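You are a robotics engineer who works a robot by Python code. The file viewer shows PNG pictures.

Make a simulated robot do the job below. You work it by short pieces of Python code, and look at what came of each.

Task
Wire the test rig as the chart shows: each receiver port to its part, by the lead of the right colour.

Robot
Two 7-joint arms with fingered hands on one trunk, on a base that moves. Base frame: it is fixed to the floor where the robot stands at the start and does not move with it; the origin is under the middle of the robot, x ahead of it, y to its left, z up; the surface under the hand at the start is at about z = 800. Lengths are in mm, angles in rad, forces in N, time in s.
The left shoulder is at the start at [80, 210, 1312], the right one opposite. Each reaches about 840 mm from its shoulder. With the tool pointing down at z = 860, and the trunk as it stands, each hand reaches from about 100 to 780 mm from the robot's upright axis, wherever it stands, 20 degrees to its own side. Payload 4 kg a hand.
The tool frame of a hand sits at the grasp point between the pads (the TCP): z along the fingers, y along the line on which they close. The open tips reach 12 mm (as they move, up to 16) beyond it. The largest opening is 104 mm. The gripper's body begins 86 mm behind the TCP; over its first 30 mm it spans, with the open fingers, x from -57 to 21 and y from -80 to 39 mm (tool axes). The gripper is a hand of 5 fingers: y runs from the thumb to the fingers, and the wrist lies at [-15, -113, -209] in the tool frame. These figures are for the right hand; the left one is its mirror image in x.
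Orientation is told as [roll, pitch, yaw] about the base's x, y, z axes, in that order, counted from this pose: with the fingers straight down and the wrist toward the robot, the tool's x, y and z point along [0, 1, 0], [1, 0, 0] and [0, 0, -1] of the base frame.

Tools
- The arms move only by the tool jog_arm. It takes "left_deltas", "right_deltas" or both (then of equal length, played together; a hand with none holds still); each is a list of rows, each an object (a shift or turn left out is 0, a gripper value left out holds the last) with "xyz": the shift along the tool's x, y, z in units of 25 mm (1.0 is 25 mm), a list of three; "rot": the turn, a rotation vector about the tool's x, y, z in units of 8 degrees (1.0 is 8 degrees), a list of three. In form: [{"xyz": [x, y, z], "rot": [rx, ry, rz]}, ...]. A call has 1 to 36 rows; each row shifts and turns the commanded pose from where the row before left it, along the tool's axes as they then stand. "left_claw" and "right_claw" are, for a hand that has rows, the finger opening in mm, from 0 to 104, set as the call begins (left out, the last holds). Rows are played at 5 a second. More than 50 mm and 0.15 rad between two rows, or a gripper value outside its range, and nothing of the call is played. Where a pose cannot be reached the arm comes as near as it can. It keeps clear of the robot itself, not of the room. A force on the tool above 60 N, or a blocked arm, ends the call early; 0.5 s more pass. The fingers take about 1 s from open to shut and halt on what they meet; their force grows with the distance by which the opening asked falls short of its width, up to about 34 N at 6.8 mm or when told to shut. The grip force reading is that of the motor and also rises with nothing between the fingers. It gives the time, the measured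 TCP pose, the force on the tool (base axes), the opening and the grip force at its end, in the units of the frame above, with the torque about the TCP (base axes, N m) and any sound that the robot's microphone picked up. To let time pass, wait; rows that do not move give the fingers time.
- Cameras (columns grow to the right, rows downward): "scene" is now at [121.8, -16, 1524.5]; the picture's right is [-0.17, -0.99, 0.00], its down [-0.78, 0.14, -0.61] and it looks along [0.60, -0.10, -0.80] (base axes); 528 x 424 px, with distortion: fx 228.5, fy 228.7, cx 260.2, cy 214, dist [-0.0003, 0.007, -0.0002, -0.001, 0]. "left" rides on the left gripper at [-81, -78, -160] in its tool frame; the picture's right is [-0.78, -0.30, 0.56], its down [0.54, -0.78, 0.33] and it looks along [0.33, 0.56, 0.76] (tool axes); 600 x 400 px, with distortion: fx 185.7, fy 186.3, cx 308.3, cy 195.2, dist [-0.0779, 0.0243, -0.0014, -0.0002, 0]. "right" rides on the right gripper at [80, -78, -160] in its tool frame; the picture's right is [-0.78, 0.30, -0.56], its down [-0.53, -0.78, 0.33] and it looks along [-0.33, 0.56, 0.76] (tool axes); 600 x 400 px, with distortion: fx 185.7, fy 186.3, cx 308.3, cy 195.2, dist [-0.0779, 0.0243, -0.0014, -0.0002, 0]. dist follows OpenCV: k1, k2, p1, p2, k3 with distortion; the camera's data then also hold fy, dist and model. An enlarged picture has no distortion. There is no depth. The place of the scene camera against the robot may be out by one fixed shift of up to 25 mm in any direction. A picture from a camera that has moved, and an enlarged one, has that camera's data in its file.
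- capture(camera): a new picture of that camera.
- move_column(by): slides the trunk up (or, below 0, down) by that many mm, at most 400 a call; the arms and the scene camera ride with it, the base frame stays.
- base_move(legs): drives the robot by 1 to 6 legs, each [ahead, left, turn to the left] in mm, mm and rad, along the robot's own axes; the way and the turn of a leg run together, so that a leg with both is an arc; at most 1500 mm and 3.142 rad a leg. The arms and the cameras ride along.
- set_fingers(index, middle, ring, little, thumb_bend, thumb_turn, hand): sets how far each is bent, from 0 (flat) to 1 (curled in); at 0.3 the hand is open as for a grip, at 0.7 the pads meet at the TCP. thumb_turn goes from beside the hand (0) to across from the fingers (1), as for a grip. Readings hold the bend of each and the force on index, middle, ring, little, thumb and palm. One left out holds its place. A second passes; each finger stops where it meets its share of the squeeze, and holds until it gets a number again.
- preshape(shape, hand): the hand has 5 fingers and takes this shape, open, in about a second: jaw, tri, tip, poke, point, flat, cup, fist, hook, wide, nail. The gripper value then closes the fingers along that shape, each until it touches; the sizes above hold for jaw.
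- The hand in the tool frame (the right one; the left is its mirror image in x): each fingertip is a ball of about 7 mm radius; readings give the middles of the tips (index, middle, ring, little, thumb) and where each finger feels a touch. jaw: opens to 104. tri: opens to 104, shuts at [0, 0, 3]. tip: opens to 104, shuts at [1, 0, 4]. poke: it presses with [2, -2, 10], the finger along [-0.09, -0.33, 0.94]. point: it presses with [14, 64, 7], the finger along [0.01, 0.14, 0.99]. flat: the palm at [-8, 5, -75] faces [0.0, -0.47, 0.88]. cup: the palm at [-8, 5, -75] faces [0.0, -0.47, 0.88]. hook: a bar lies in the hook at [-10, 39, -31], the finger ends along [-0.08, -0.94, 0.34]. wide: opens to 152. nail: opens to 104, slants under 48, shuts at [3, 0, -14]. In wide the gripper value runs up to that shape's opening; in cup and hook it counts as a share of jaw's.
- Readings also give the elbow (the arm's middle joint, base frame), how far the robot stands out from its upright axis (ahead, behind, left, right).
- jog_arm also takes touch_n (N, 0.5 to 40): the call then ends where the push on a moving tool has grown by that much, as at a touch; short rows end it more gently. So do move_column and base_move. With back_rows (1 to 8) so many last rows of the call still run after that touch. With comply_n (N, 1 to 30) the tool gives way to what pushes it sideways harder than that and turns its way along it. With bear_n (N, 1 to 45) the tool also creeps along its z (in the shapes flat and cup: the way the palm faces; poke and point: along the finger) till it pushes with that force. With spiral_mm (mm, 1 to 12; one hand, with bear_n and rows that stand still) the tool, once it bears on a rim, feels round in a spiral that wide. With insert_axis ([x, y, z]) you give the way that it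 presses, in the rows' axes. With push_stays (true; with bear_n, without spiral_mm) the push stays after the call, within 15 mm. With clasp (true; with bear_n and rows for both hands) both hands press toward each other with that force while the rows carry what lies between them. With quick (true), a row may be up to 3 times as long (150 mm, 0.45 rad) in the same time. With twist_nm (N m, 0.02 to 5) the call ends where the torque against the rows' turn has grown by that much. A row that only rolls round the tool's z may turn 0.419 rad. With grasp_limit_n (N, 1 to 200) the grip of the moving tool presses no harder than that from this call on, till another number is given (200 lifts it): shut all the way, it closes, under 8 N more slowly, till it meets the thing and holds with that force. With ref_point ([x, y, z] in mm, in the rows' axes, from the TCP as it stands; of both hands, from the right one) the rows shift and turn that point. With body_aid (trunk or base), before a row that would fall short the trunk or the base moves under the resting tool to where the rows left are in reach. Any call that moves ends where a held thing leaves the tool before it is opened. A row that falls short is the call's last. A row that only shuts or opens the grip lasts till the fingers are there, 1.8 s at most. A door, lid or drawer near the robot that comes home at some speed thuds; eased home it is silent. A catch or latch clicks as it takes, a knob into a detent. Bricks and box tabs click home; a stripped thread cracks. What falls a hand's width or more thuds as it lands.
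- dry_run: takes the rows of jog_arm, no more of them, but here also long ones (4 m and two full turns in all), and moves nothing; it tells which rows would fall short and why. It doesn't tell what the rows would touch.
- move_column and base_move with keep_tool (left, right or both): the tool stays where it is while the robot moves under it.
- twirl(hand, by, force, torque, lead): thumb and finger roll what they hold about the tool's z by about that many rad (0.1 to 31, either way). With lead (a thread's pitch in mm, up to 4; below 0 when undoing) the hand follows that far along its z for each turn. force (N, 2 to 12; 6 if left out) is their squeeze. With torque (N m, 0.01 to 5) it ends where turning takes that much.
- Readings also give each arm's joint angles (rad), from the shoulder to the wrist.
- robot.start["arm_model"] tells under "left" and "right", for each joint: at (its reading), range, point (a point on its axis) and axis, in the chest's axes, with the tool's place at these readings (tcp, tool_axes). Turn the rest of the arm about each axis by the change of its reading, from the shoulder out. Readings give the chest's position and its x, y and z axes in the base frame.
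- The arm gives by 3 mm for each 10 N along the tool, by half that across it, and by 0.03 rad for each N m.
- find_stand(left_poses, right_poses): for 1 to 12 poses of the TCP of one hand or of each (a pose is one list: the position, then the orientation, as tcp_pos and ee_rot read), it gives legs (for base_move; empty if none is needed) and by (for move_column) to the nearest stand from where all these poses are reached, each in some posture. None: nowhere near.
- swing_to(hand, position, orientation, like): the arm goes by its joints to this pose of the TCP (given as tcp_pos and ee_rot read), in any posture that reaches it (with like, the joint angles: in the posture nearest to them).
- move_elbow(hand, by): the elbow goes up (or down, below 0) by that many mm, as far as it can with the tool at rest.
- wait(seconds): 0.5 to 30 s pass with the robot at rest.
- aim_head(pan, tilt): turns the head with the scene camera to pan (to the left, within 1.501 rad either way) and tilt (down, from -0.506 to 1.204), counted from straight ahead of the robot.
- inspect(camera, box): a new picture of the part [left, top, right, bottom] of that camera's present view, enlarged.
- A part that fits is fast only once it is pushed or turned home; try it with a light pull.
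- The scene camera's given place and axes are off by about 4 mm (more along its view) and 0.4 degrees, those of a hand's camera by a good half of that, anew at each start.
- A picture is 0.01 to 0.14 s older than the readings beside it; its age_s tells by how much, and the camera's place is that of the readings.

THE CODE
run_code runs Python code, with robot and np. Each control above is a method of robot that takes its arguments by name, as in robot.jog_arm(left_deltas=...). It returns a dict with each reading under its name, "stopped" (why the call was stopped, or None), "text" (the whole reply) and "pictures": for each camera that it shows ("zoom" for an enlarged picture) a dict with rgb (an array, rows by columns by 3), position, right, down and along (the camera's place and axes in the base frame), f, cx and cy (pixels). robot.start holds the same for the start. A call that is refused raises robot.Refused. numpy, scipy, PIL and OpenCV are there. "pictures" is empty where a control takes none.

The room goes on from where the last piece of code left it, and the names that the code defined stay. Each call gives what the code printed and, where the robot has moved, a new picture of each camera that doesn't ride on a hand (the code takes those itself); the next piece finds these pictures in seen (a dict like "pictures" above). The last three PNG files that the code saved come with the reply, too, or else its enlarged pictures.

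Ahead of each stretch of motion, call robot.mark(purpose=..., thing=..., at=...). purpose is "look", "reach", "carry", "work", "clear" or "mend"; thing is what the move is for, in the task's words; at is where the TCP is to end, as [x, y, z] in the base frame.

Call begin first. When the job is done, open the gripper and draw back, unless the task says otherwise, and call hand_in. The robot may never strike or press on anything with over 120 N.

Request:
begin()

```text
The code runs in /workdir/runs/start0.
clock: 0.0
left_tcp_pos: [453.5, 97.9, 1066.8]
left_ee_rot: [0.001, 0.002, -0.001]
left_ft_force: [0.0, 0.5, 0.1]
left_torque: [-0.05, 0.02, 0.02]
left_grip_width: 103.8
left_finger_force: 0.1
left_shape: jaw
left_bend: [0.3, 0.3, 0.3, 0.3, 0.3, 0.97]
left_finger forces: [0.0, 0.1, 0.1, 0.0, 0.1, 0.1]
left_fingertips: [[-5.9, 57.5, 2.9], [10.6, 58.8, 3.8], [28.2, 60.0, -0.1], [42.5, 56.7, -18.7], [0.7, -58.9, 1.8]]
left_joint angles: [-0.257, 0.421, -0.124, 2.049, -0.187, -1.855, 0.278]
left_elbow: [182.2, 183.1, 1031.8]
right_tcp_pos: [348.9, -247.4, 1064.7]
right_ee_rot: [-0.001, 0.0, -0.002]
right_ft_force: [-0.3, -0.1, 0.1]
right_torque: [0.01, -0.02, 0.02]
right_grip_width: 103.8
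right_finger_force: 0.2
right_shape: jaw
right_bend: [0.3, 0.3, 0.3, 0.3, 0.3, 0.97]
right_finger forces: [0.0, 0.1, 0.0, 0.1, 0.0, 0.0]
right_fingertips: [[6.0, 57.5, 3.0], [-11.0, 59.0, 4.6], [-27.8, 59.0, 0.4], [-42.4, 56.8, -19.2], [0.4, -59.5, 2.2]]
right_joint angles: [0.105, 0.12, 0.234, 2.449, 0.188, -1.944, -0.216]
right_elbow: [99.2, -208.4, 1011.8]
trunk travel left (down, up): [-687.0, 153.0]
robot x, y, heading: [2.0, 1.0, 0.003]
stands out: [529.0, 270.0, 288.0, 310.0]
chest position: [0.6, 0.1, 1313.0]
chest axes: [[1.0, 0.0, -0.0018], [0.0, 1.0, 0.0003], [0.0018, -0.0003, 1.0]]
head pan, tilt: [-0.173, 0.92]
at 0 s; pictures: scene
```

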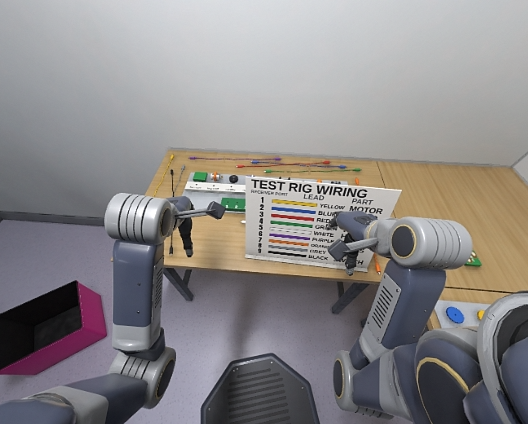

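```python
from PIL import Image
import cv2
def save(p,name,scale=1):
    im=Image.fromarray(p['rgb'])
    if scale!=1: im=im.resize((int(im.width*scale),int(im.height*scale)),Image.LANCZOS)
    im.save(name)
r=robot.inspect(camera='scene',box=[230,160,420,290]); z=r['pictures']['zoom']; save(z,'a.png'); print(z['rgb'].shape, {k:v for k,v in z.items() if k!='rgb'})
r=robot.capture(camera='left'); save(r['pictures']['left'],'l.png',2)
r=robot.capture(camera='right'); save(r['pictures']['right'],'r.png',2)
print(robot.start.keys())
print(robot.start['arm_model'])
```

```text
(425, 528, 3) {'position': array([ 121.8,  -16. , 1524.5]), 'right': array([-0.1718, -0.9851,  0.    ]), 'down': array([-0.7842,  0.1368, -0.6052]), 'along': array([ 0.5962, -0.104 , -0.7961]), 'f': 634.8, 'cx': 83.8, 'cy': 181.9, 'age_s': 0.033}
dict_keys(['stopped', 'text', 'clock', 'left_tcp_pos', 'left_ee_rot', 'left_ft_force', 'left_torque', 'left_grip_width', 'left_finger_force', 'left_shape', 'left_bend', 'left_finger forces', 'left_fingertips', 'left_joint angles', 'left_elbow', 'right_tcp_pos', 'right_ee_rot', 'right_ft_force', 'right_torque', 'right_grip_width', 'right_finger_force', 'right_shape', 'right_bend', 'right_finger forces', 'right_fingertips', 'right_joint angles', 'right_elbow', 'trunk travel left (down, up)', 'robot x, y, heading', 'stands out', 'chest position', 'chest axes', 'head pan, tilt', 'pictures', 'arm_model'])
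{'left': {'at': [-0.25726, 0.4208, -0.12357, 2.04902, -0.18605, -1.85511, 0.27698], 'range': [[-1.8675, 1.8675], [-1.15192, 2.16421], [-2.56563, 2.56563], [0.03491, 2.56563], [-2.86234, 2.86234], [-2.00713, 2.00713], [-3.00197, 3.00197]], 'point': [[77.5, 210.5, 70.2], [77.7, 210.4, 0.2], [113.4, 201.0, -81.9], [179.8, 186.1, -281.6], [219.4, 166.0, -194.1], [335.0, 112.5, -34.8], [377.2, 112.5, -90.6]], 'axis': [[-0.0018, 0.0003, 1.0], [-0.2545, -0.9671, -0.0001], [-0.3967, 0.1042, 0.912], [-0.3613, -0.9311, -0.0507], [-0.5666, 0.2624, -0.7811], [-0.2181, -0.9619, -0.1649], [-0.6038, 0.0002, 0.7972]], 'slides': [False, False, False, False, False, False, False], 'tcp': [448.9, 97.5, -243.8], 'tool_axes': [[0.0, 1.0, -0.0002], [1.0, 0.0, 0.0024], [0.0024, -0.0002, -1.0]]}, 'right': {'at': [0.10402, 0.1213, 0.23335, 2.44835, 0.18937, -1.94377, -0.21677], 'range': [[-1.8675, 1.8675], [-1.15192, 2.16421], [-2.56563, 2.56563], [0.03491, 2.56563], [-2.86234, 2.86234], [-2.00713, 2.00713], [-3.00197, 3.00197]], 'point': [[77.5, -209.5, 70.3], [77.7, -209.6, 0.3], [88.6, -210.7, -89.0], [95.6, -206.8, -299.8], [128.0, -220.9, -208.4], [230.9, -261.9, -37.0], [273.2, -262.0, -92.8]], 'axis': [[0.0018, -0.0003, -1.0], [-0.1038, -0.9946, 0.0001], [0.1221, -0.0129, -0.9924], [-0.3291, -0.9439, -0.0283], [0.5044, -0.201, 0.8398], [-0.1731, -0.9763, -0.1298], [0.6041, -0.0011, -0.7969]], 'slides': [False, False, False, False, False, False, False], 'tcp': [345.0, -247.1, -245.9], 'tool_axes': [[0.0017, 1.0, -0.0002], [1.0, -0.0017, 0.0028], [0.0028, -0.0002, -1.0]]}}
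at 0 s; pictures: a.png, l.png, r.png
```

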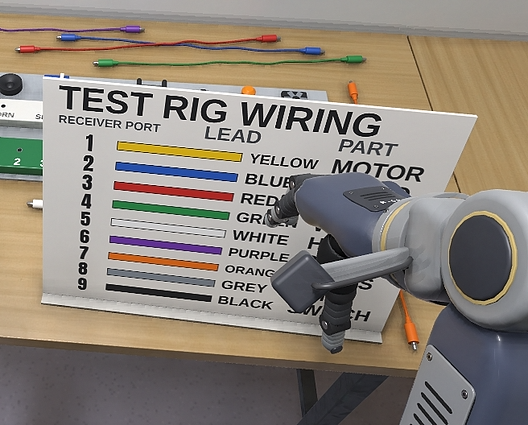

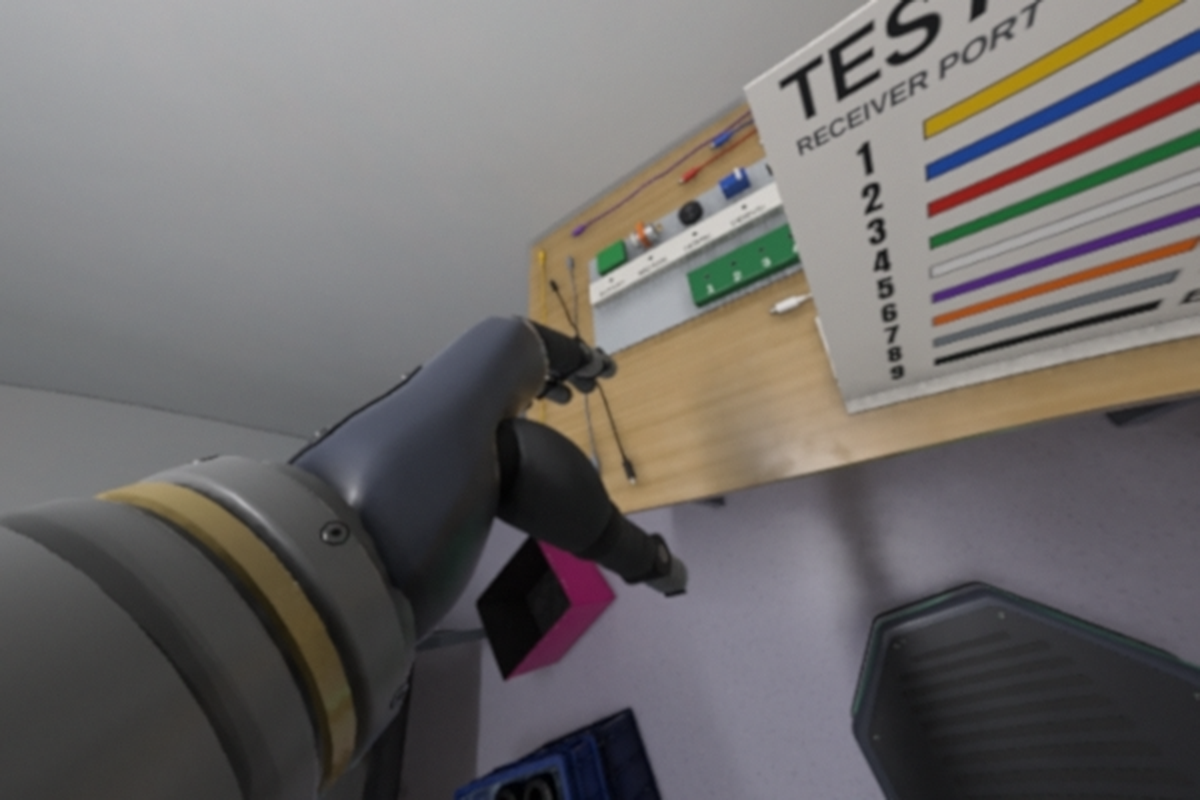

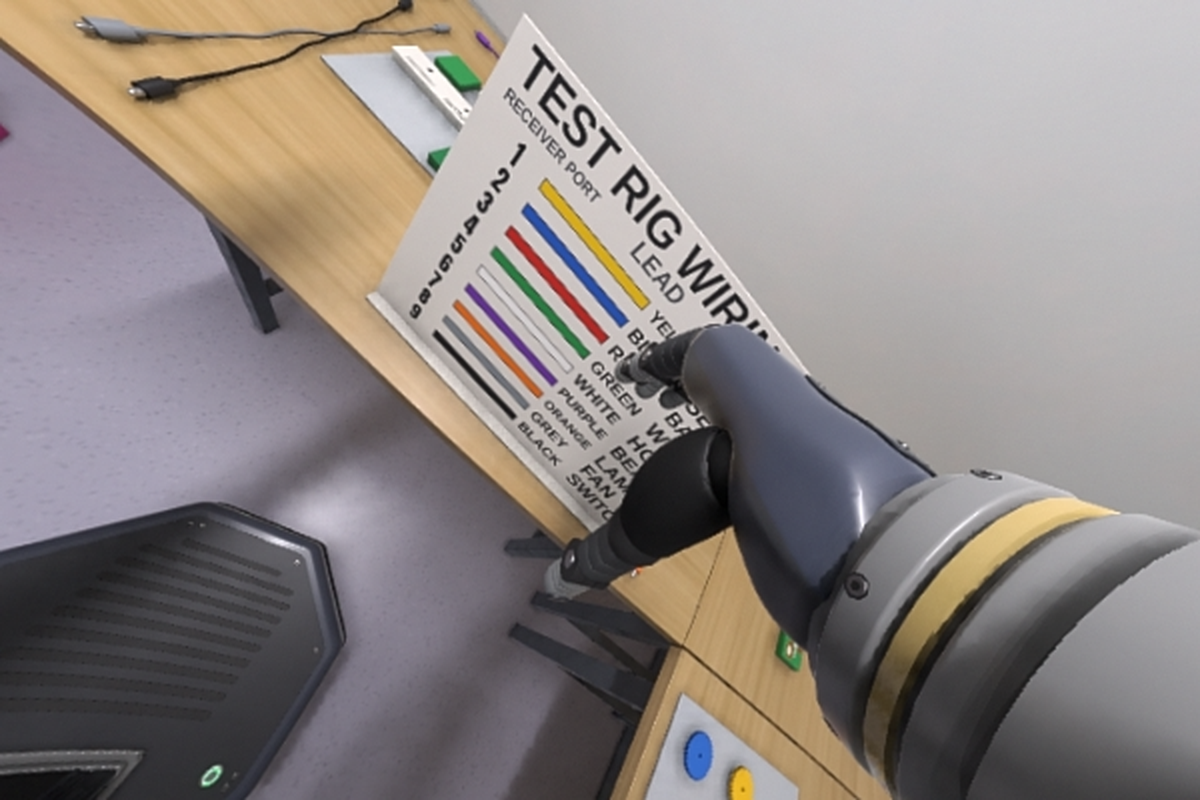

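```python
def zoom(cam,box,name,scale=2):
    r=robot.inspect(camera=cam,box=box); z=r['pictures']['zoom']; save(z,name,scale); return z
z1=zoom('scene',[150,140,270,236],'a.png')
z2=zoom('scene',[240,135,380,215],'b.png')
z3=zoom('scene',[300,190,410,280],'c.png')
```

```text
at 0 s; pictures: a.png, b.png, c.png
```

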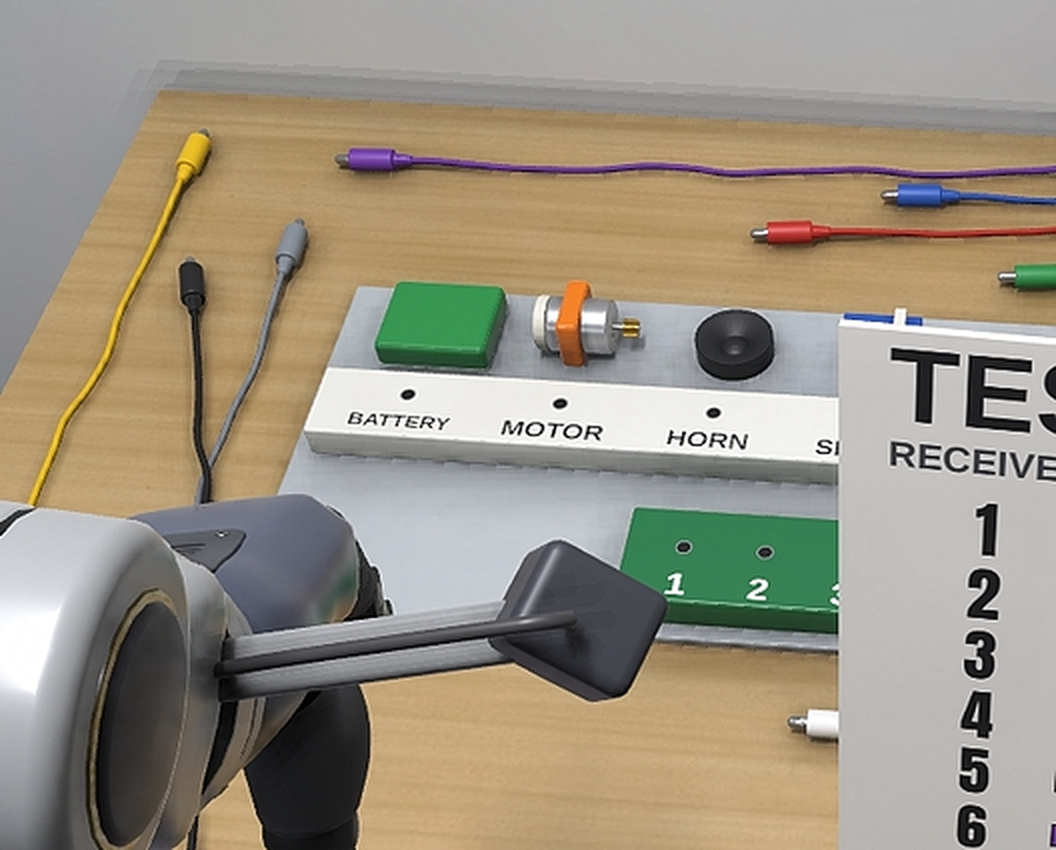

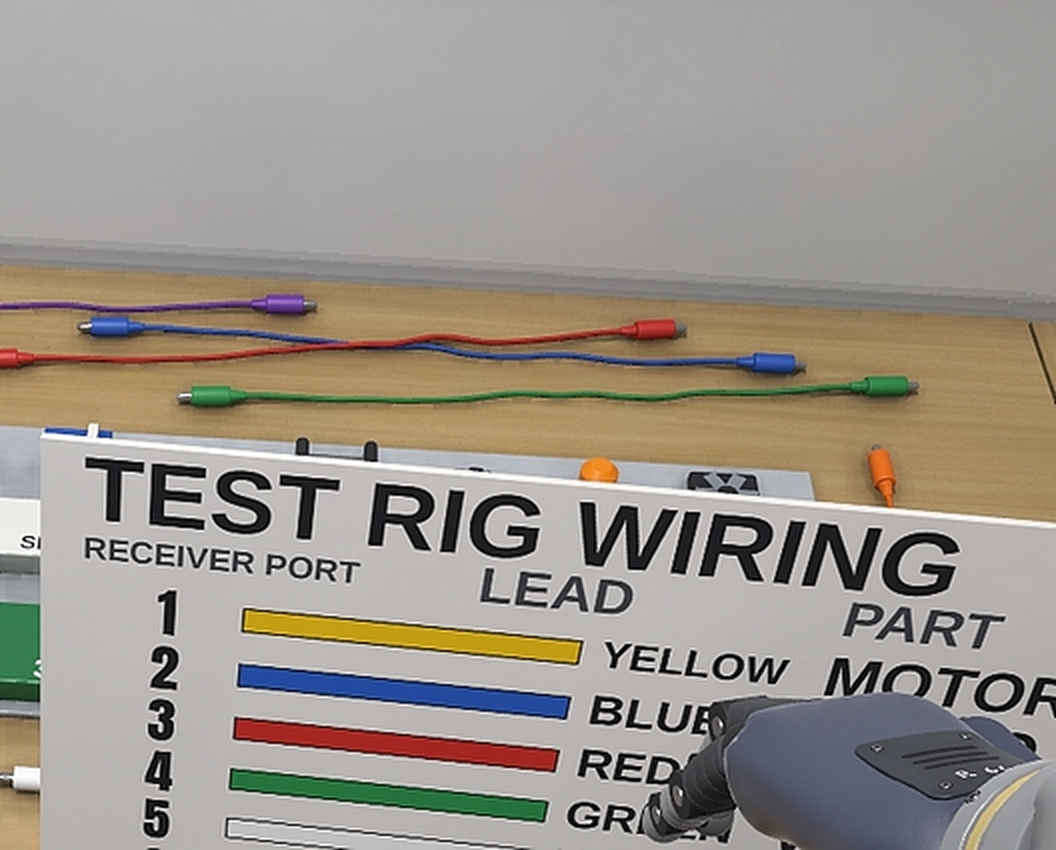

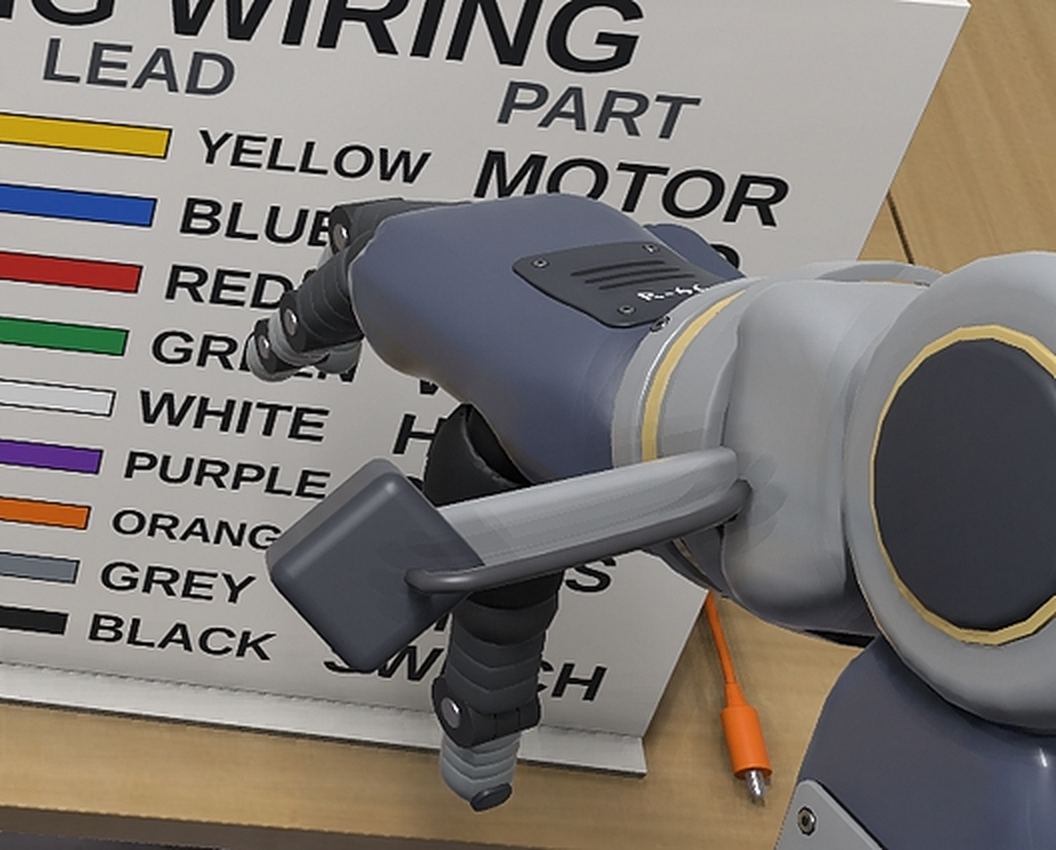

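```python
def ray(p,u,v,s=1):
    u=(u+0.5)/s-0.5; v=(v+0.5)/s-0.5
    if 'dist' in p and p.get('dist') is not None:
        K=np.array([[p['f'],0,p['cx']],[0,p.get('fy',p['f']),p['cy']],[0,0,1]])
        x,y=cv2.undistortPointsIter(np.array([[[u,v]]],float),K,np.array(p['dist'],float),None,None,(3,50,1e-9))[0,0]
    else:
        x=(u-p['cx'])/p['f']; y=(v-p['cy'])/p['f']
    d=np.array(p['along'])+x*np.array(p['right'])+y*np.array(p['down'])
    return np.array(p['position'],float), d/np.linalg.norm(d)
def bp(p,u,v,z,s=1):
    o,d=ray(p,u,v,s); return o+d*(z-o[2])/d[2]
def proj(p,X,s=1):
    X=np.atleast_2d(X)-np.array(p['position'])
    c=np.stack([X@np.array(p['right']),X@np.array(p['down']),X@np.array(p['along'])],1)
    if 'dist' in p and p.get('dist') is not None:
        K=np.array([[p['f'],0,p['cx']],[0,p.get('fy',p['f']),p['cy']],[0,0,1]])
        uv=cv2.projectPoints(c,np.zeros(3),np.zeros(3),K,np.array(p['dist'],float))[0][:,0]
    else:
        uv=c[:,:2]/c[:,2:]*p['f']+np.array([p['cx'],p['cy']])
    return (uv+0.5)*s-0.5
def tri(*obs):
    A=np.zeros((3,3));b=np.zeros(3);R=[]
    for ob in obs:
        o,d=ray(*ob); M=np.eye(3)-np.outer(d,d); A+=M;b+=M@o;R.append((o,M))
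    X=np.linalg.solve(A,b); return X,[round(float(np.linalg.norm(M@(X-o))),1) for o,M in R]
np.set_printoptions(precision=1,suppress=True,linewidth=200)
S0=robot.start['pictures']['scene']; print({k:v for k,v in S0.items() if k!='rgb'})
L0=robot.capture(camera='left')['pictures']['left'];R0=robot.capture(camera='right')['pictures']['right']
print({k:v for k,v in L0.items() if k!='rgb'})
print('chart TL',tri((z1,840,314,2),(L0,745,88,2),(R0,527,14,2)))
print('chart BL',tri((S0,245,258,1),(L0,848,412,2),(R0,367,296,2)))
print('port1',tri((z1,684,547,2),(L0,704,276,2)))
print('battery',tri((z1,407,394,2),(L0,611,279,2)))
print('plate corner',tri((R0,321,56,2),(L0,597,356,2)))
for n,(p,u,v) in dict(yel=(z1,194,153),blk=(z1,191,283),gry=(z1,292,246),pur=(z1,372,159),red=(z1,790,233),blu=(z1,920,196),grn=(z2,211,396),pur2=(z2,286,304),red2=(z2,655,329),blu2=(z2,774,363),grn2=(z2,886,386),org=(z2,880,468),org2=(z3,745,740),wh=(z1,825,723)).items():
    print(n,bp(p,u,v,806,2))
print('table', bp(z1,160,90,800,2), bp(z2,1030,322,800,2), bp(S0,200,268,800),bp(S0,350,281,800))
print('chart BR',bp(z3,645,775,800,2))
for zz in [1000,1050,1100]: print('TR',bp(z3,968,3,zz,2))
```

```text
{'position': array([ 121.8,  -16. , 1524.5]), 'right': array([-0.2, -1. ,  0. ]), 'down': array([-0.8,  0.1, -0.6]), 'along': array([ 0.6, -0.1, -0.8]), 'f': 228.5, 'cx': 260.2, 'cy': 214.0, 'fy': 228.7, 'dist': array([-0.,  0., -0., -0.,  0.]), 'model': 'radial', 'age_s': 0.033}
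{'position': array([ 376.8,   17. , 1226.6]), 'right': array([-0.3, -0.8, -0.6]), 'down': array([-0.8,  0.5, -0.3]), 'along': array([ 0.6,  0.3, -0.8]), 'f': 185.7, 'cx': 308.3, 'cy': 195.2, 'fy': 186.3, 'dist': array([-0.1,  0. , -0. , -0. ,  0. ]), 'model': 'radial', 'age_s': 0.046}
chart TL (array([ 588. ,  -59.5, 1092.3]), [5.2, 4.4, 2.7])
chart BL (array([493.5, -28.6, 795.1]), [6.5, 6.4, 2.0])
port1 (array([619.8,   8.2, 956.6]), [5.3, 5.3])
battery (array([771.2, 113. , 901.4]), [4.7, 4.7])
plate corner (array([758.2, 213.6, 804.8]), [5.8, 5.8])
yel [1076.2  252.6  806. ]
blk [968.9 248.  806. ]
gry [989.1 197.  806. ]
pur [1054.1  155.6  806. ]
red [954.  -64.1 806. ]
blu [ 971.6 -137.   806. ]
grn [ 898.3 -187.7  806. ]
pur2 [ 974.9 -251.8  806. ]
red2 [ 911.  -476.6  806. ]
blu2 [ 867.6 -538.4  806. ]
grn2 [ 835.9 -598.   806. ]
org [ 769.5 -564.2  806. ]
org2 [ 367.2 -458.8  806. ]
wh [633.5 -41.2 806. ]
table [1145.   277.3  800. ] [ 882.8 -719.5  800. ] [473.9 128.7 800. ] [ 344.1 -352.   800. ]
chart BR [ 363.1 -421.4  800. ]
TR [ 530.4 -536.7 1000. ]
TR [ 491.4 -487.  1050. ]
TR [ 452.5 -437.4 1100. ]
at 0 s; pictures: none, as the robot has not moved
```

```python
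import time
th=np.radians(-14.8)
eV=np.array([np.cos(th),np.sin(th),0]); eU=np.array([np.sin(th),-np.cos(th),0]); eZ=np.array([0,0,1.])
def T(X): X=np.array(X); return np.array([X@eU,X@eV,X[2]])
def W(u,v,z): return u*eU+v*eV+z*eZ
print('wall',T(bp(S0,2,212,0)),T(bp(S0,100,222,0)))
print('base front',tri((S0,230,360),(R0,220,503,2),(L0,877,617,2)),tri((S0,273,353),(R0,325,542,2),(L0,975,582,2)))
for n,(u,v) in dict(bin1=(0,313),bin2=(79,281),bin3=(104,300),bin4=(107,336)).items(): print(n,T(bp(S0,u,v,0)),T(bp(S0,u,v,300)))
print('plate',T(bp(z1,358,287,803,2)),T(bp(z2,810,472,803,2)),T(bp(R0,321,56,803,2)))
for n,(u,v) in dict(bat=(407,394),mot=(559,404),horn=(712,412),p1=(684,547),p2=(765,552)).items(): print(n,T(bp(z1,u,v,825,2)))
z4=zoom('scene',[340,140,528,330],'a.png')
z5=zoom('left',[380,130,460,220],'b.png')
z6=zoom('right',[230,120,400,290],'c.png')
```

```text
wall [-2256.7  1113.      0. ] [-1406.   1083.4     0. ]
base front (array([252.8, 102. , 174.2]), [11.8, 6.5, 6.7]) (array([ 252.1, -104.7,  151.5]), [1.5, 0.9, 0.7])
bin1 [-1661.4   366.4     0. ] [-1337.5   318.3   300. ]
bin2 [-1297.    598.6     0. ] [-1044.9   504.8   300. ]
bin3 [-1065.2   490.7     0. ] [-858.7  418.1  300. ]
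bin4 [-943.   291.9    0. ] [-760.5  258.5  300. ]
plate [-401.4  881.   803. ] [308.7 884.4 803. ] [-399.8  672.6  803. ]
bat [-345.7  785.9  825. ]
mot [-271.1  785.5  825. ]
horn [-196.8  786.6  825. ]
p1 [-195.7  701.5  825. ]
p2 [-158.5  701.7  825. ]
at 0 s; pictures: a.png, b.png, c.png
```

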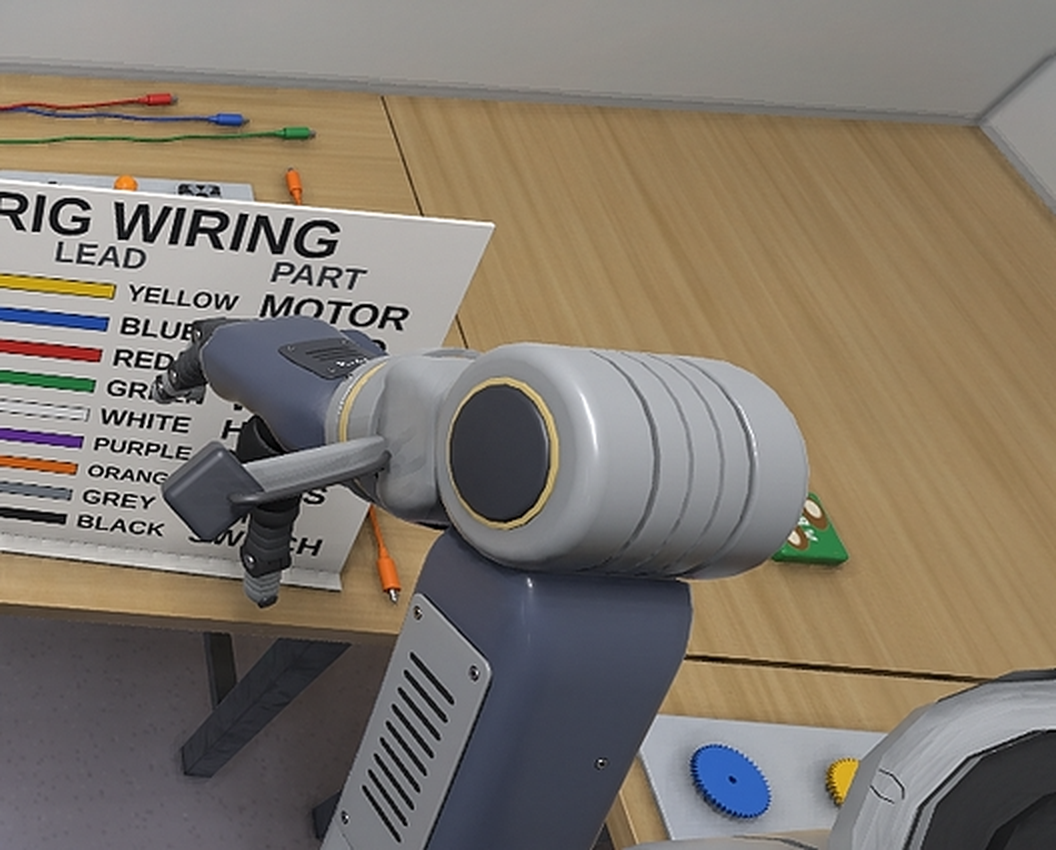

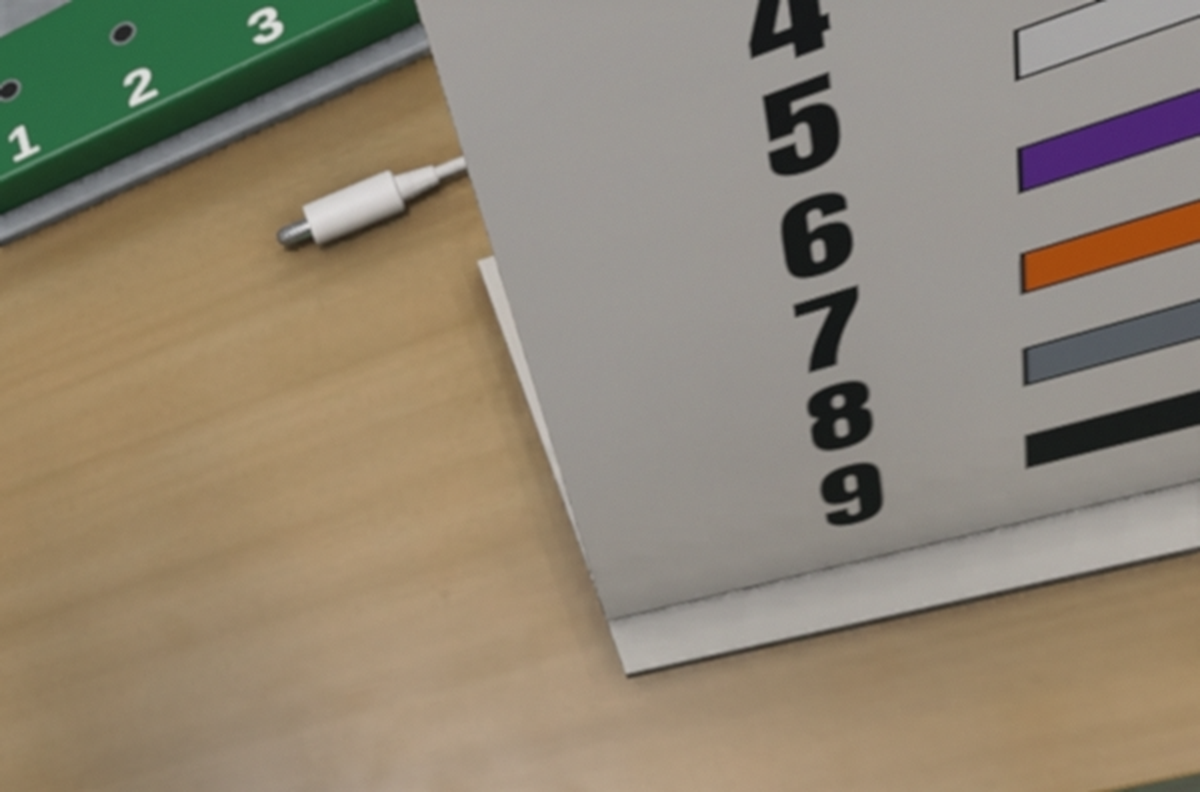

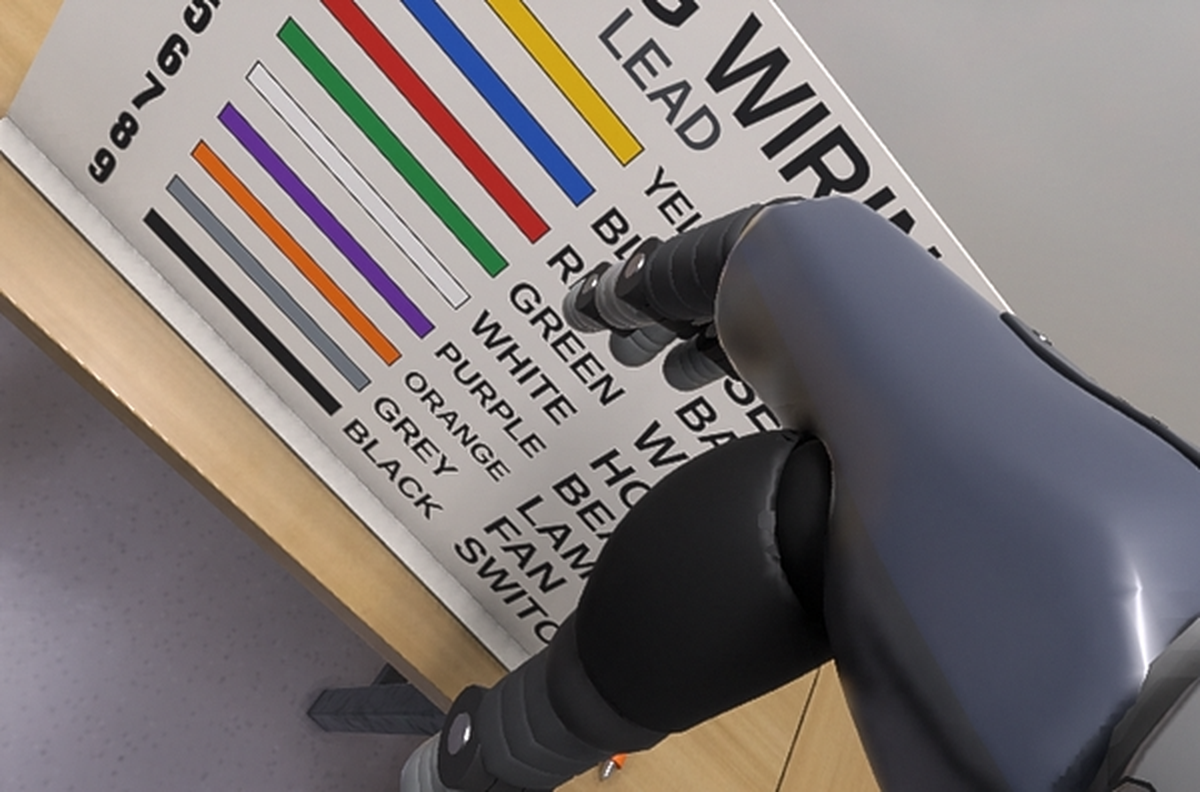

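```python
from scipy.spatial.transform import Rotation as Rot
from scipy.optimize import least_squares
AM=robot.start['arm_model']
R00=np.array([[0,1,0],[1,0,0],[0,0,-1.]]).T
def rpy2R(r): return Rot.from_euler('xyz',r).as_matrix()@R00
def R2rpy(R): return Rot.from_matrix(R@R00.T).as_euler('xyz')
def fk(h,q):
    m=AM[h]; R=np.eye(3); t=np.zeros(3); pts=[]
    for i in range(7):
        a=np.array(m['axis'][i]); a/=np.linalg.norm(a); p=np.array(m['point'][i])
        pts.append(R@p+t)
        Ri=Rot.from_rotvec(a*(q[i]-m['at'][i])).as_matrix()
        t=R@(p-Ri@p)+t; R=R@Ri
    return R@np.array(m['tcp'])+t, R@np.array(m['tool_axes']).T, np.array(pts)
print(fk('left',AM['left']['at'])[1], rpy2R([0,0,0]))
for n,(u,v) in dict(tip=(279,242),b0=(311,227),b1=(398,191),rel=(438,173),s0=(345,190),s1=(362,228)).items(): print(n,T(bp(z5,u,v,806.5,2)))
for n,(u,v) in dict(footF=(626,675),footB=(479,260)).items(): print(n,T(bp(z5,u,v,803,2)))
for n,(u,v) in dict(seam_far=(384,97),corner=(980,126),green1=(775,562),green2=(848,563),green3=(815,493),seamF1=(688,658),seamF2=(1000,682),gt=(612,800),gt2=(635,845),gb=(640,755),footR=(340,590)).items(): print(n,T(bp(z4,u,v,800,2)))
print('legs',T(bp(z4,185,772,0,2)),T(bp(z4,315,835,0,2)),T(bp(S0,190,301,0)))
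z7=zoom('scene',[380,250,528,424],'a.png')
z8=zoom('right',[0,230,200,400],'b.png')
z9=zoom('left',[400,270,600,400],'c.png')
```

```text
[[ 0.  1.  0.]
 [ 1.  0. -0.]
 [-0.  0. -1.]] [[ 0.  1.  0.]
 [ 1.  0.  0.]
 [ 0.  0. -1.]]
tip [-135.6  634.2  806.5]
b0 [-126.4  634.8  806.5]
b1 [-102.6  634.9  806.5]
rel [-91.9 635.4 806.5]
s0 [-114.9  642.1  806.5]
s1 [-114.3  627.9  806.5]
footF [-96.1 485.3 803. ]
footB [-90.7 606.5 803. ]
seam_far [ 471.4 1034.6  800. ]
corner [1084.3 1040.7  800. ]
green1 [647.6 510.7 800. ]
green2 [702.4 514.6 800. ]
green3 [705.8 574.7 800. ]
seamF1 [552.1 428.6 800. ]
seamF2 [764.6 429.7 800. ]
gt [464.1 326.  800. ]
gt2 [469.3 299.4 800. ]
gb [493.1 357.  800. ]
footR [314.1 459.6 800. ]
legs [407.3 538.    0. ] [575.1 470.9   0. ] [-508.1  530.7    0. ]
at 0 s; pictures: a.png, b.png, c.png
```

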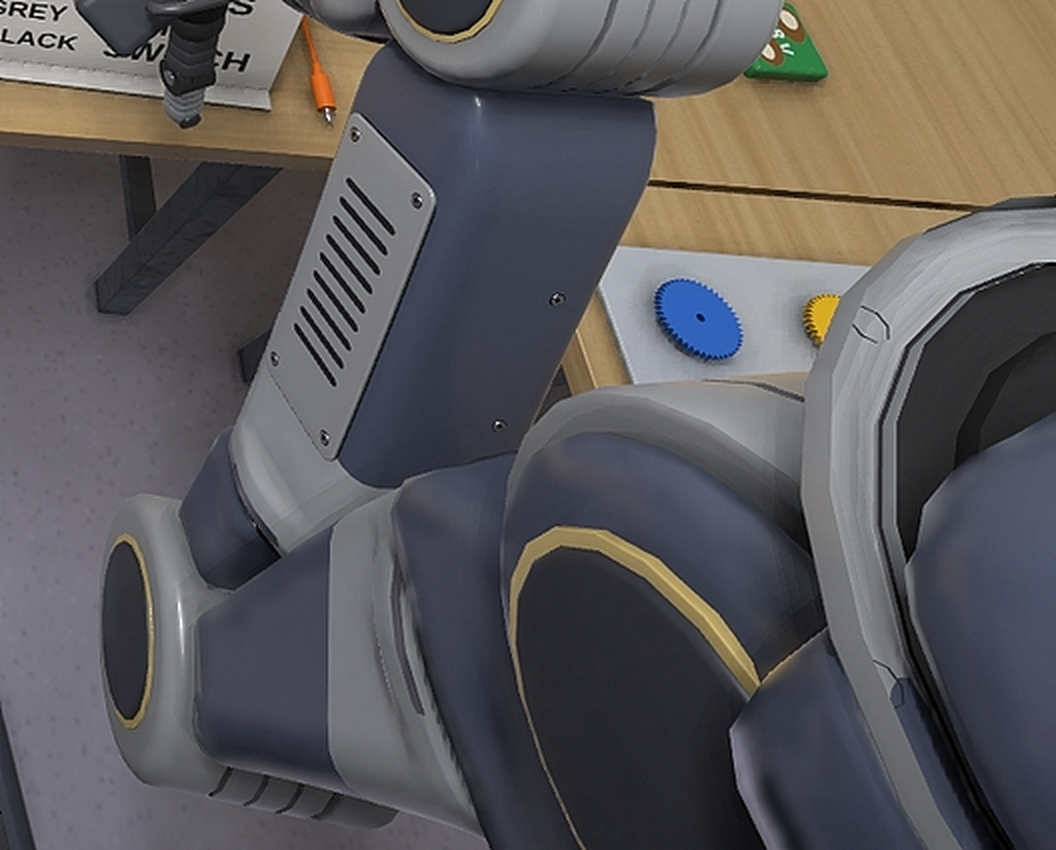

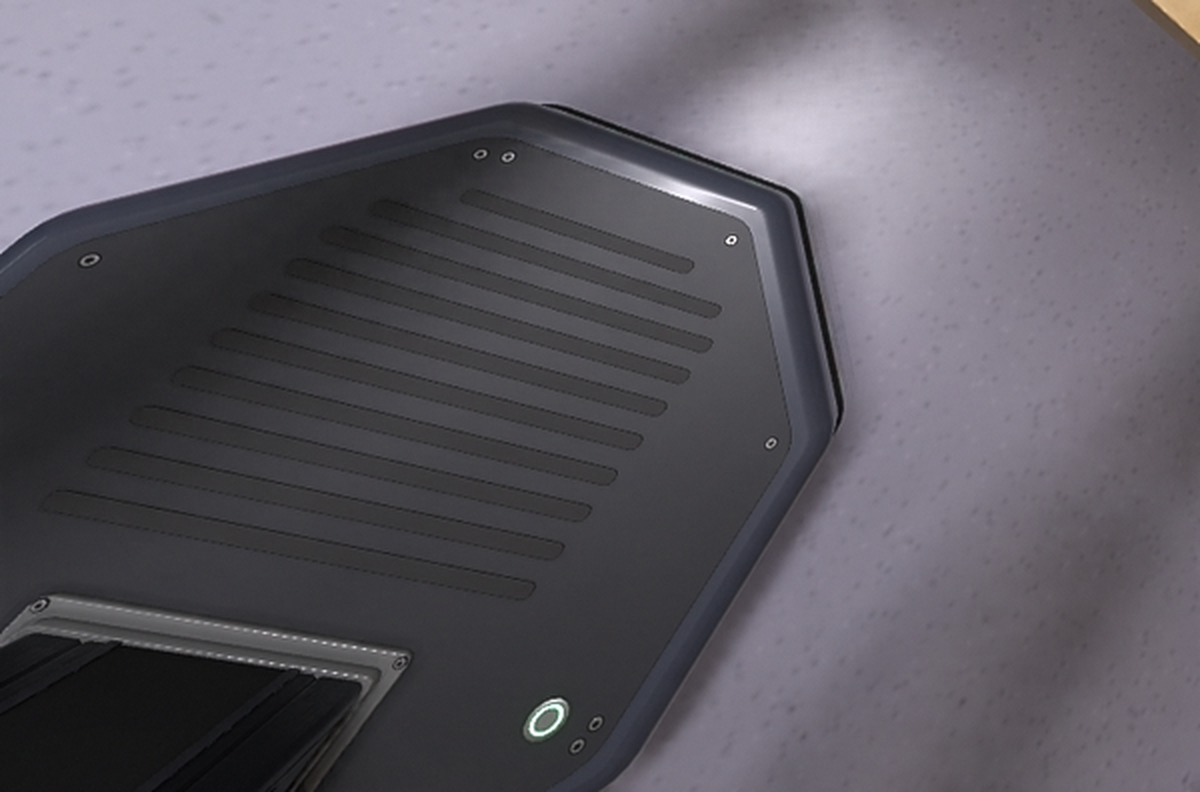

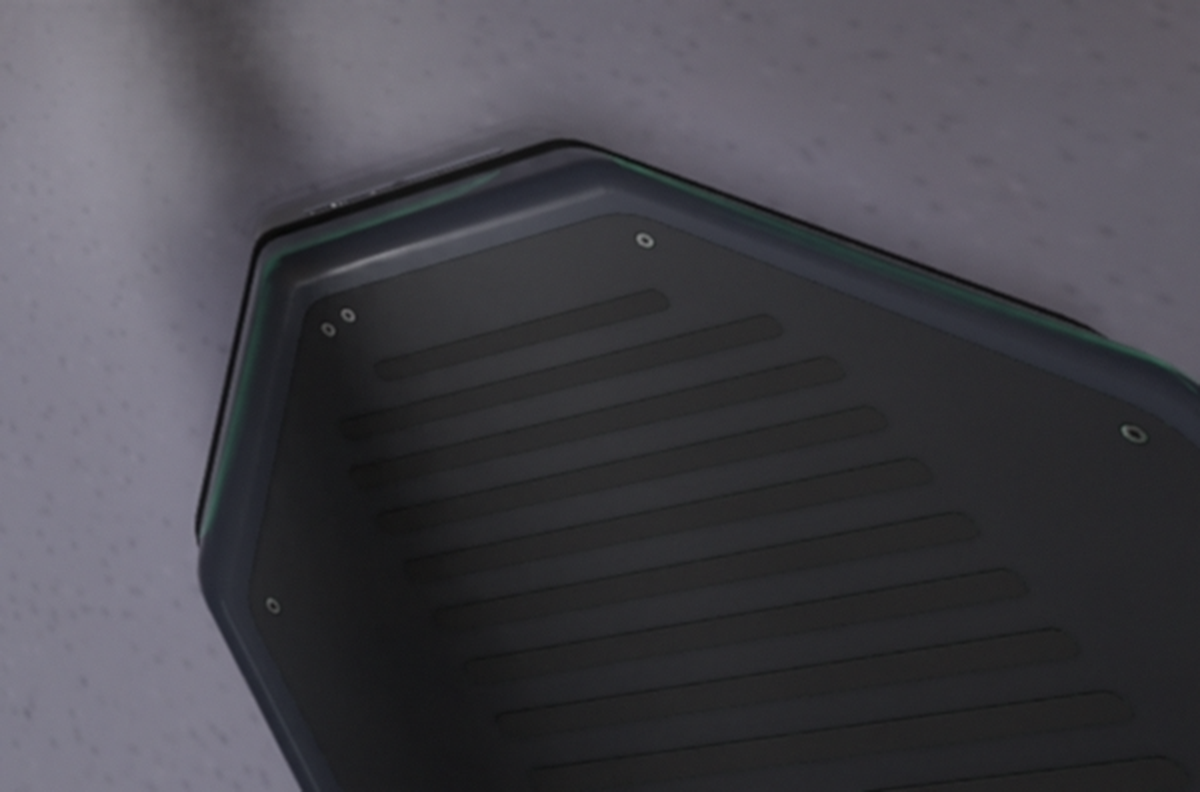

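```python
print('column',tri((z8,402,661,2),(z8,402,661,2)) if 0 else [bp(z8,402,661,zz,2) for zz in (170,220)],[bp(z8,40,605,zz,2) for zz in (170,220)])
print('base',[bp(z8,u,v,190,2) for u,v in [(70,210),(525,100),(795,190),(840,425),(625,770)]])
ST={}
def upd(r):
    global ST
    ST=r; return r
def show(r,hands=('left','right')):
    upd(r)
    print('t',r['clock'],'stopped:',r['stopped'])
    for h in hands:
        print(h,'T',T(r[h+'_tcp_pos']),'rot',np.round(r[h+'_ee_rot'],3).tolist(),'F',T(r[h+'_ft_force']),'w',r[h+'_grip_width'],'gf',r[h+'_finger_force'])
robot.mark(purpose='reach',thing='chart',at=[349,-247,1195])
r=robot.move_column(by=130); show(r); print(r['text'])
S1=robot.capture(camera='scene')['pictures']['scene']
z10=zoom('scene',[160,160,300,270],'a.png')
z11=zoom('scene',[260,160,400,270],'b.png')
```

```text
column [array([-89.2, -78.9, 170. ]), array([-72.1, -83.1, 220. ])] [array([-89.4, 109.6, 170. ]), array([-72.3,  96.5, 220. ])]
base [array([100., 259., 190.]), array([245.6, 109.6, 190. ]), array([ 251.6, -102.9,  190. ]), array([  99.8, -249.6,  190. ]), array([-119.2, -247.9,  190. ])]
t 2.1 stopped: None
left T [-209.7  412.6 1195.4] rot [0.003, 0.002, -0.001] F [-0.4 -0.1 -0.4] w 103.8 gf 0.1
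right T [ 151.1  401.4 1195.3] rot [-0.001, 0.001, -0.002] F [-1.  -0.6 -0.6] w 103.8 gf 0.0
clock: 2.1
left_tcp_pos: [452.5, 97.3, 1195.4]
left_ee_rot: [0.003, 0.002, -0.001]
left_ft_force: [0.0, 0.4, -0.4]
left_torque: [0.01, 0.01, 0.02]
left_grip_width: 103.8
left_finger_force: 0.1
left_shape: jaw
left_bend: [0.3, 0.3, 0.3, 0.3, 0.3, 0.97]
left_finger forces: [0.0, 0.0, 0.0, 0.1, 0.0, 0.0]
left_fingertips: [[-5.9, 57.5, 2.9], [10.6, 58.8, 3.8], [28.2, 60.0, -0.1], [42.5, 56.7, -18.7], [0.7, -58.9, 1.8]]
left_joint angles: [-0.257, 0.421, -0.126, 2.049, -0.187, -1.857, 0.279]
left_elbow: [183.1, 184.0, 1157.7]
right_tcp_pos: [349.5, -248.6, 1195.3]
right_ee_rot: [-0.001, 0.001, -0.002]
right_ft_force: [-0.3, 1.1, -0.6]
right_torque: [-0.01, -0.03, 0.05]
right_grip_width: 103.8
right_finger_force: 0.0
right_shape: jaw
right_bend: [0.3, 0.3, 0.3, 0.3, 0.3, 0.97]
right_finger forces: [0.1, 0.0, 0.0, 0.1, 0.1, 0.1]
right_fingertips: [[6.0, 57.5, 3.0], [-11.0, 59.0, 4.6], [-27.8, 59.0, 0.4], [-42.4, 56.8, -19.2], [0.4, -59.5, 2.2]]
right_joint angles: [0.115, 0.124, 0.222, 2.445, 0.19, -1.946, -0.215]
right_elbow: [95.9, -205.8, 1141.7]
trunk travel left (down, up): [-817.0, 23.0]
robot x, y, heading: [2.0, 1.0, 0.003]
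stands out: [528.0, 270.0, 288.0, 311.0]
chest position: [2.9, -1.0, 1441.5]
chest axes: [[1.0, 0.0, -0.0016], [0.0, 1.0, 0.0003], [0.0016, -0.0003, 1.0]]
head pan, tilt: [-0.173, 0.92]
at 2 s; pictures: scene, a.png, b.png
```

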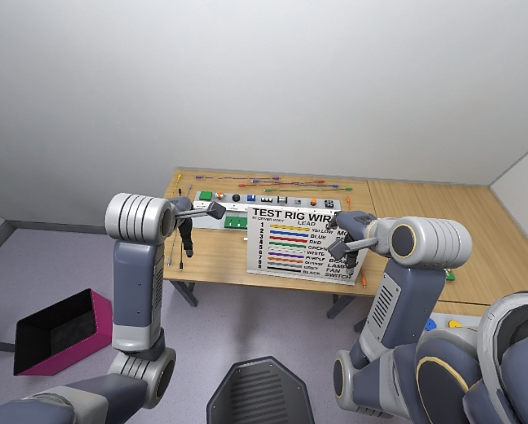

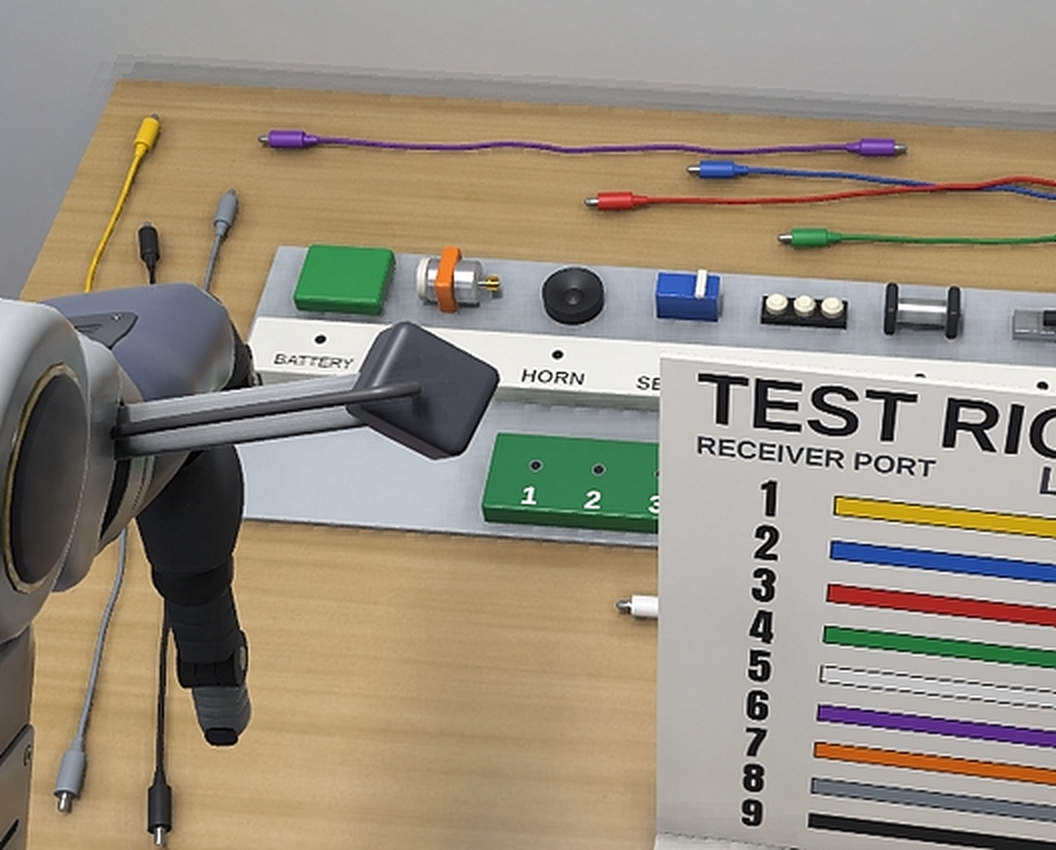

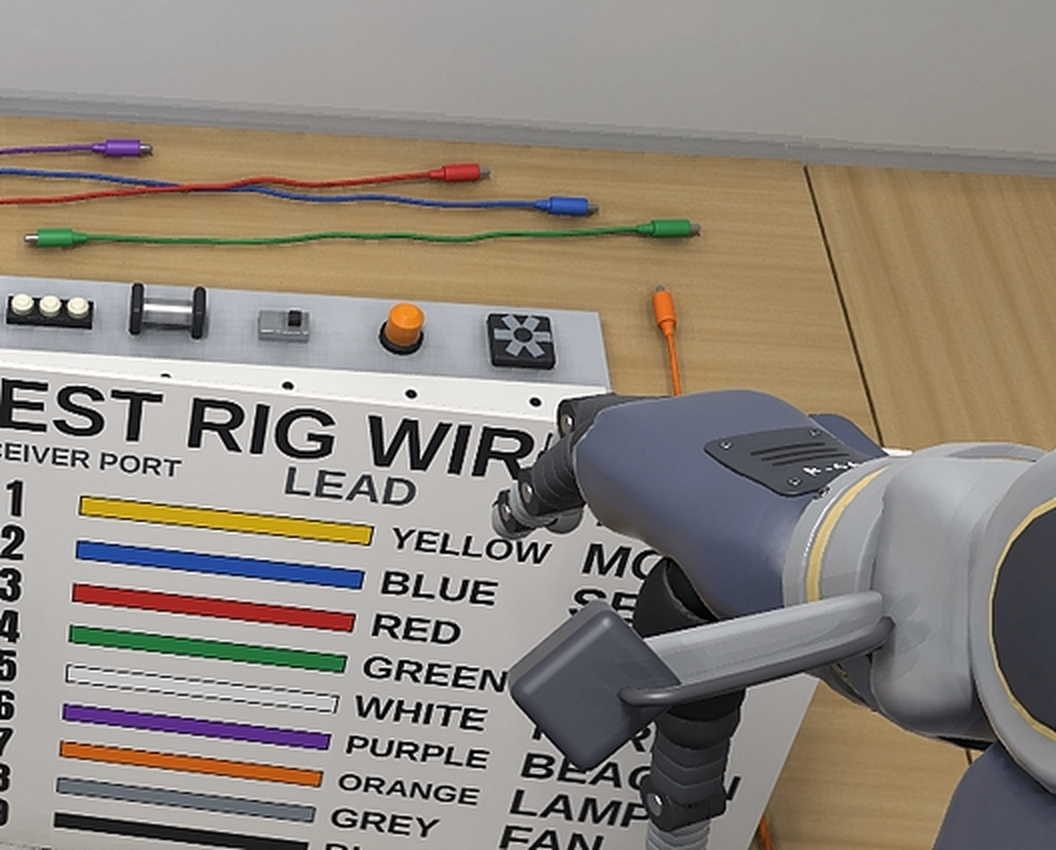

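```python
R1=robot.capture(camera='right')['pictures']['right']; L1=robot.capture(camera='left')['pictures']['left']
print('TL',[T(tri((z1,840,314,2),(z10,660,353,2),(R0,527,14,2),(L0,745,88,2))[0])], T(tri((z1,840,314,2),(z10,660,353,2))[0]))
def base_to(u,v,head=th,**kw):
    x,y,h=ST['robot x, y, heading']; d=W(u,v,0)[:2]-np.array([x,y]); w=head-h
    c,s=np.cos(h),np.sin(h); d=np.array([c*d[0]+s*d[1],-s*d[0]+c*d[1]])
    M=np.eye(2) if abs(w)<1e-4 else np.array([[np.sin(w),-(1-np.cos(w))],[1-np.cos(w),np.sin(w)]])/w
    a=np.linalg.solve(M,d); print('leg',a,w)
    r=robot.base_move(legs=[[float(a[0]),float(a[1]),float(w)]],**kw); show(r); x,y,h=r['robot x, y, heading']; print('base',T([x,y,0]),np.degrees(h)); return r
robot.mark(purpose='reach',thing='chart',at=W(367,640,1195).tolist())
r=base_to(120,290)
save(robot.capture(camera='left')['pictures']['left'],'l.png',2)
save(robot.capture(camera='right')['pictures']['right'],'r.png',2)
```

```text
TL [array([ -93. ,  580.8, 1093.2])] [ -95.4  579.7 1090.2]
leg [ 270.8 -158.5] -0.2613087292951608
t 4.5 stopped: None
left T [  24.8  742.  1197.5] rot [0.0, 0.001, -0.261] F [ 0.5 -0.4 -0.1] w 103.8 gf 0.1
right T [ 369.4  636.2 1196.3] rot [0.0, -0.001, -0.265] F [-1.  -0.6 -0.1] w 103.8 gf 0.1
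base [118.7 291.5   0. ] -14.896902673401405
at 4 s; pictures: scene, l.png, r.png
```

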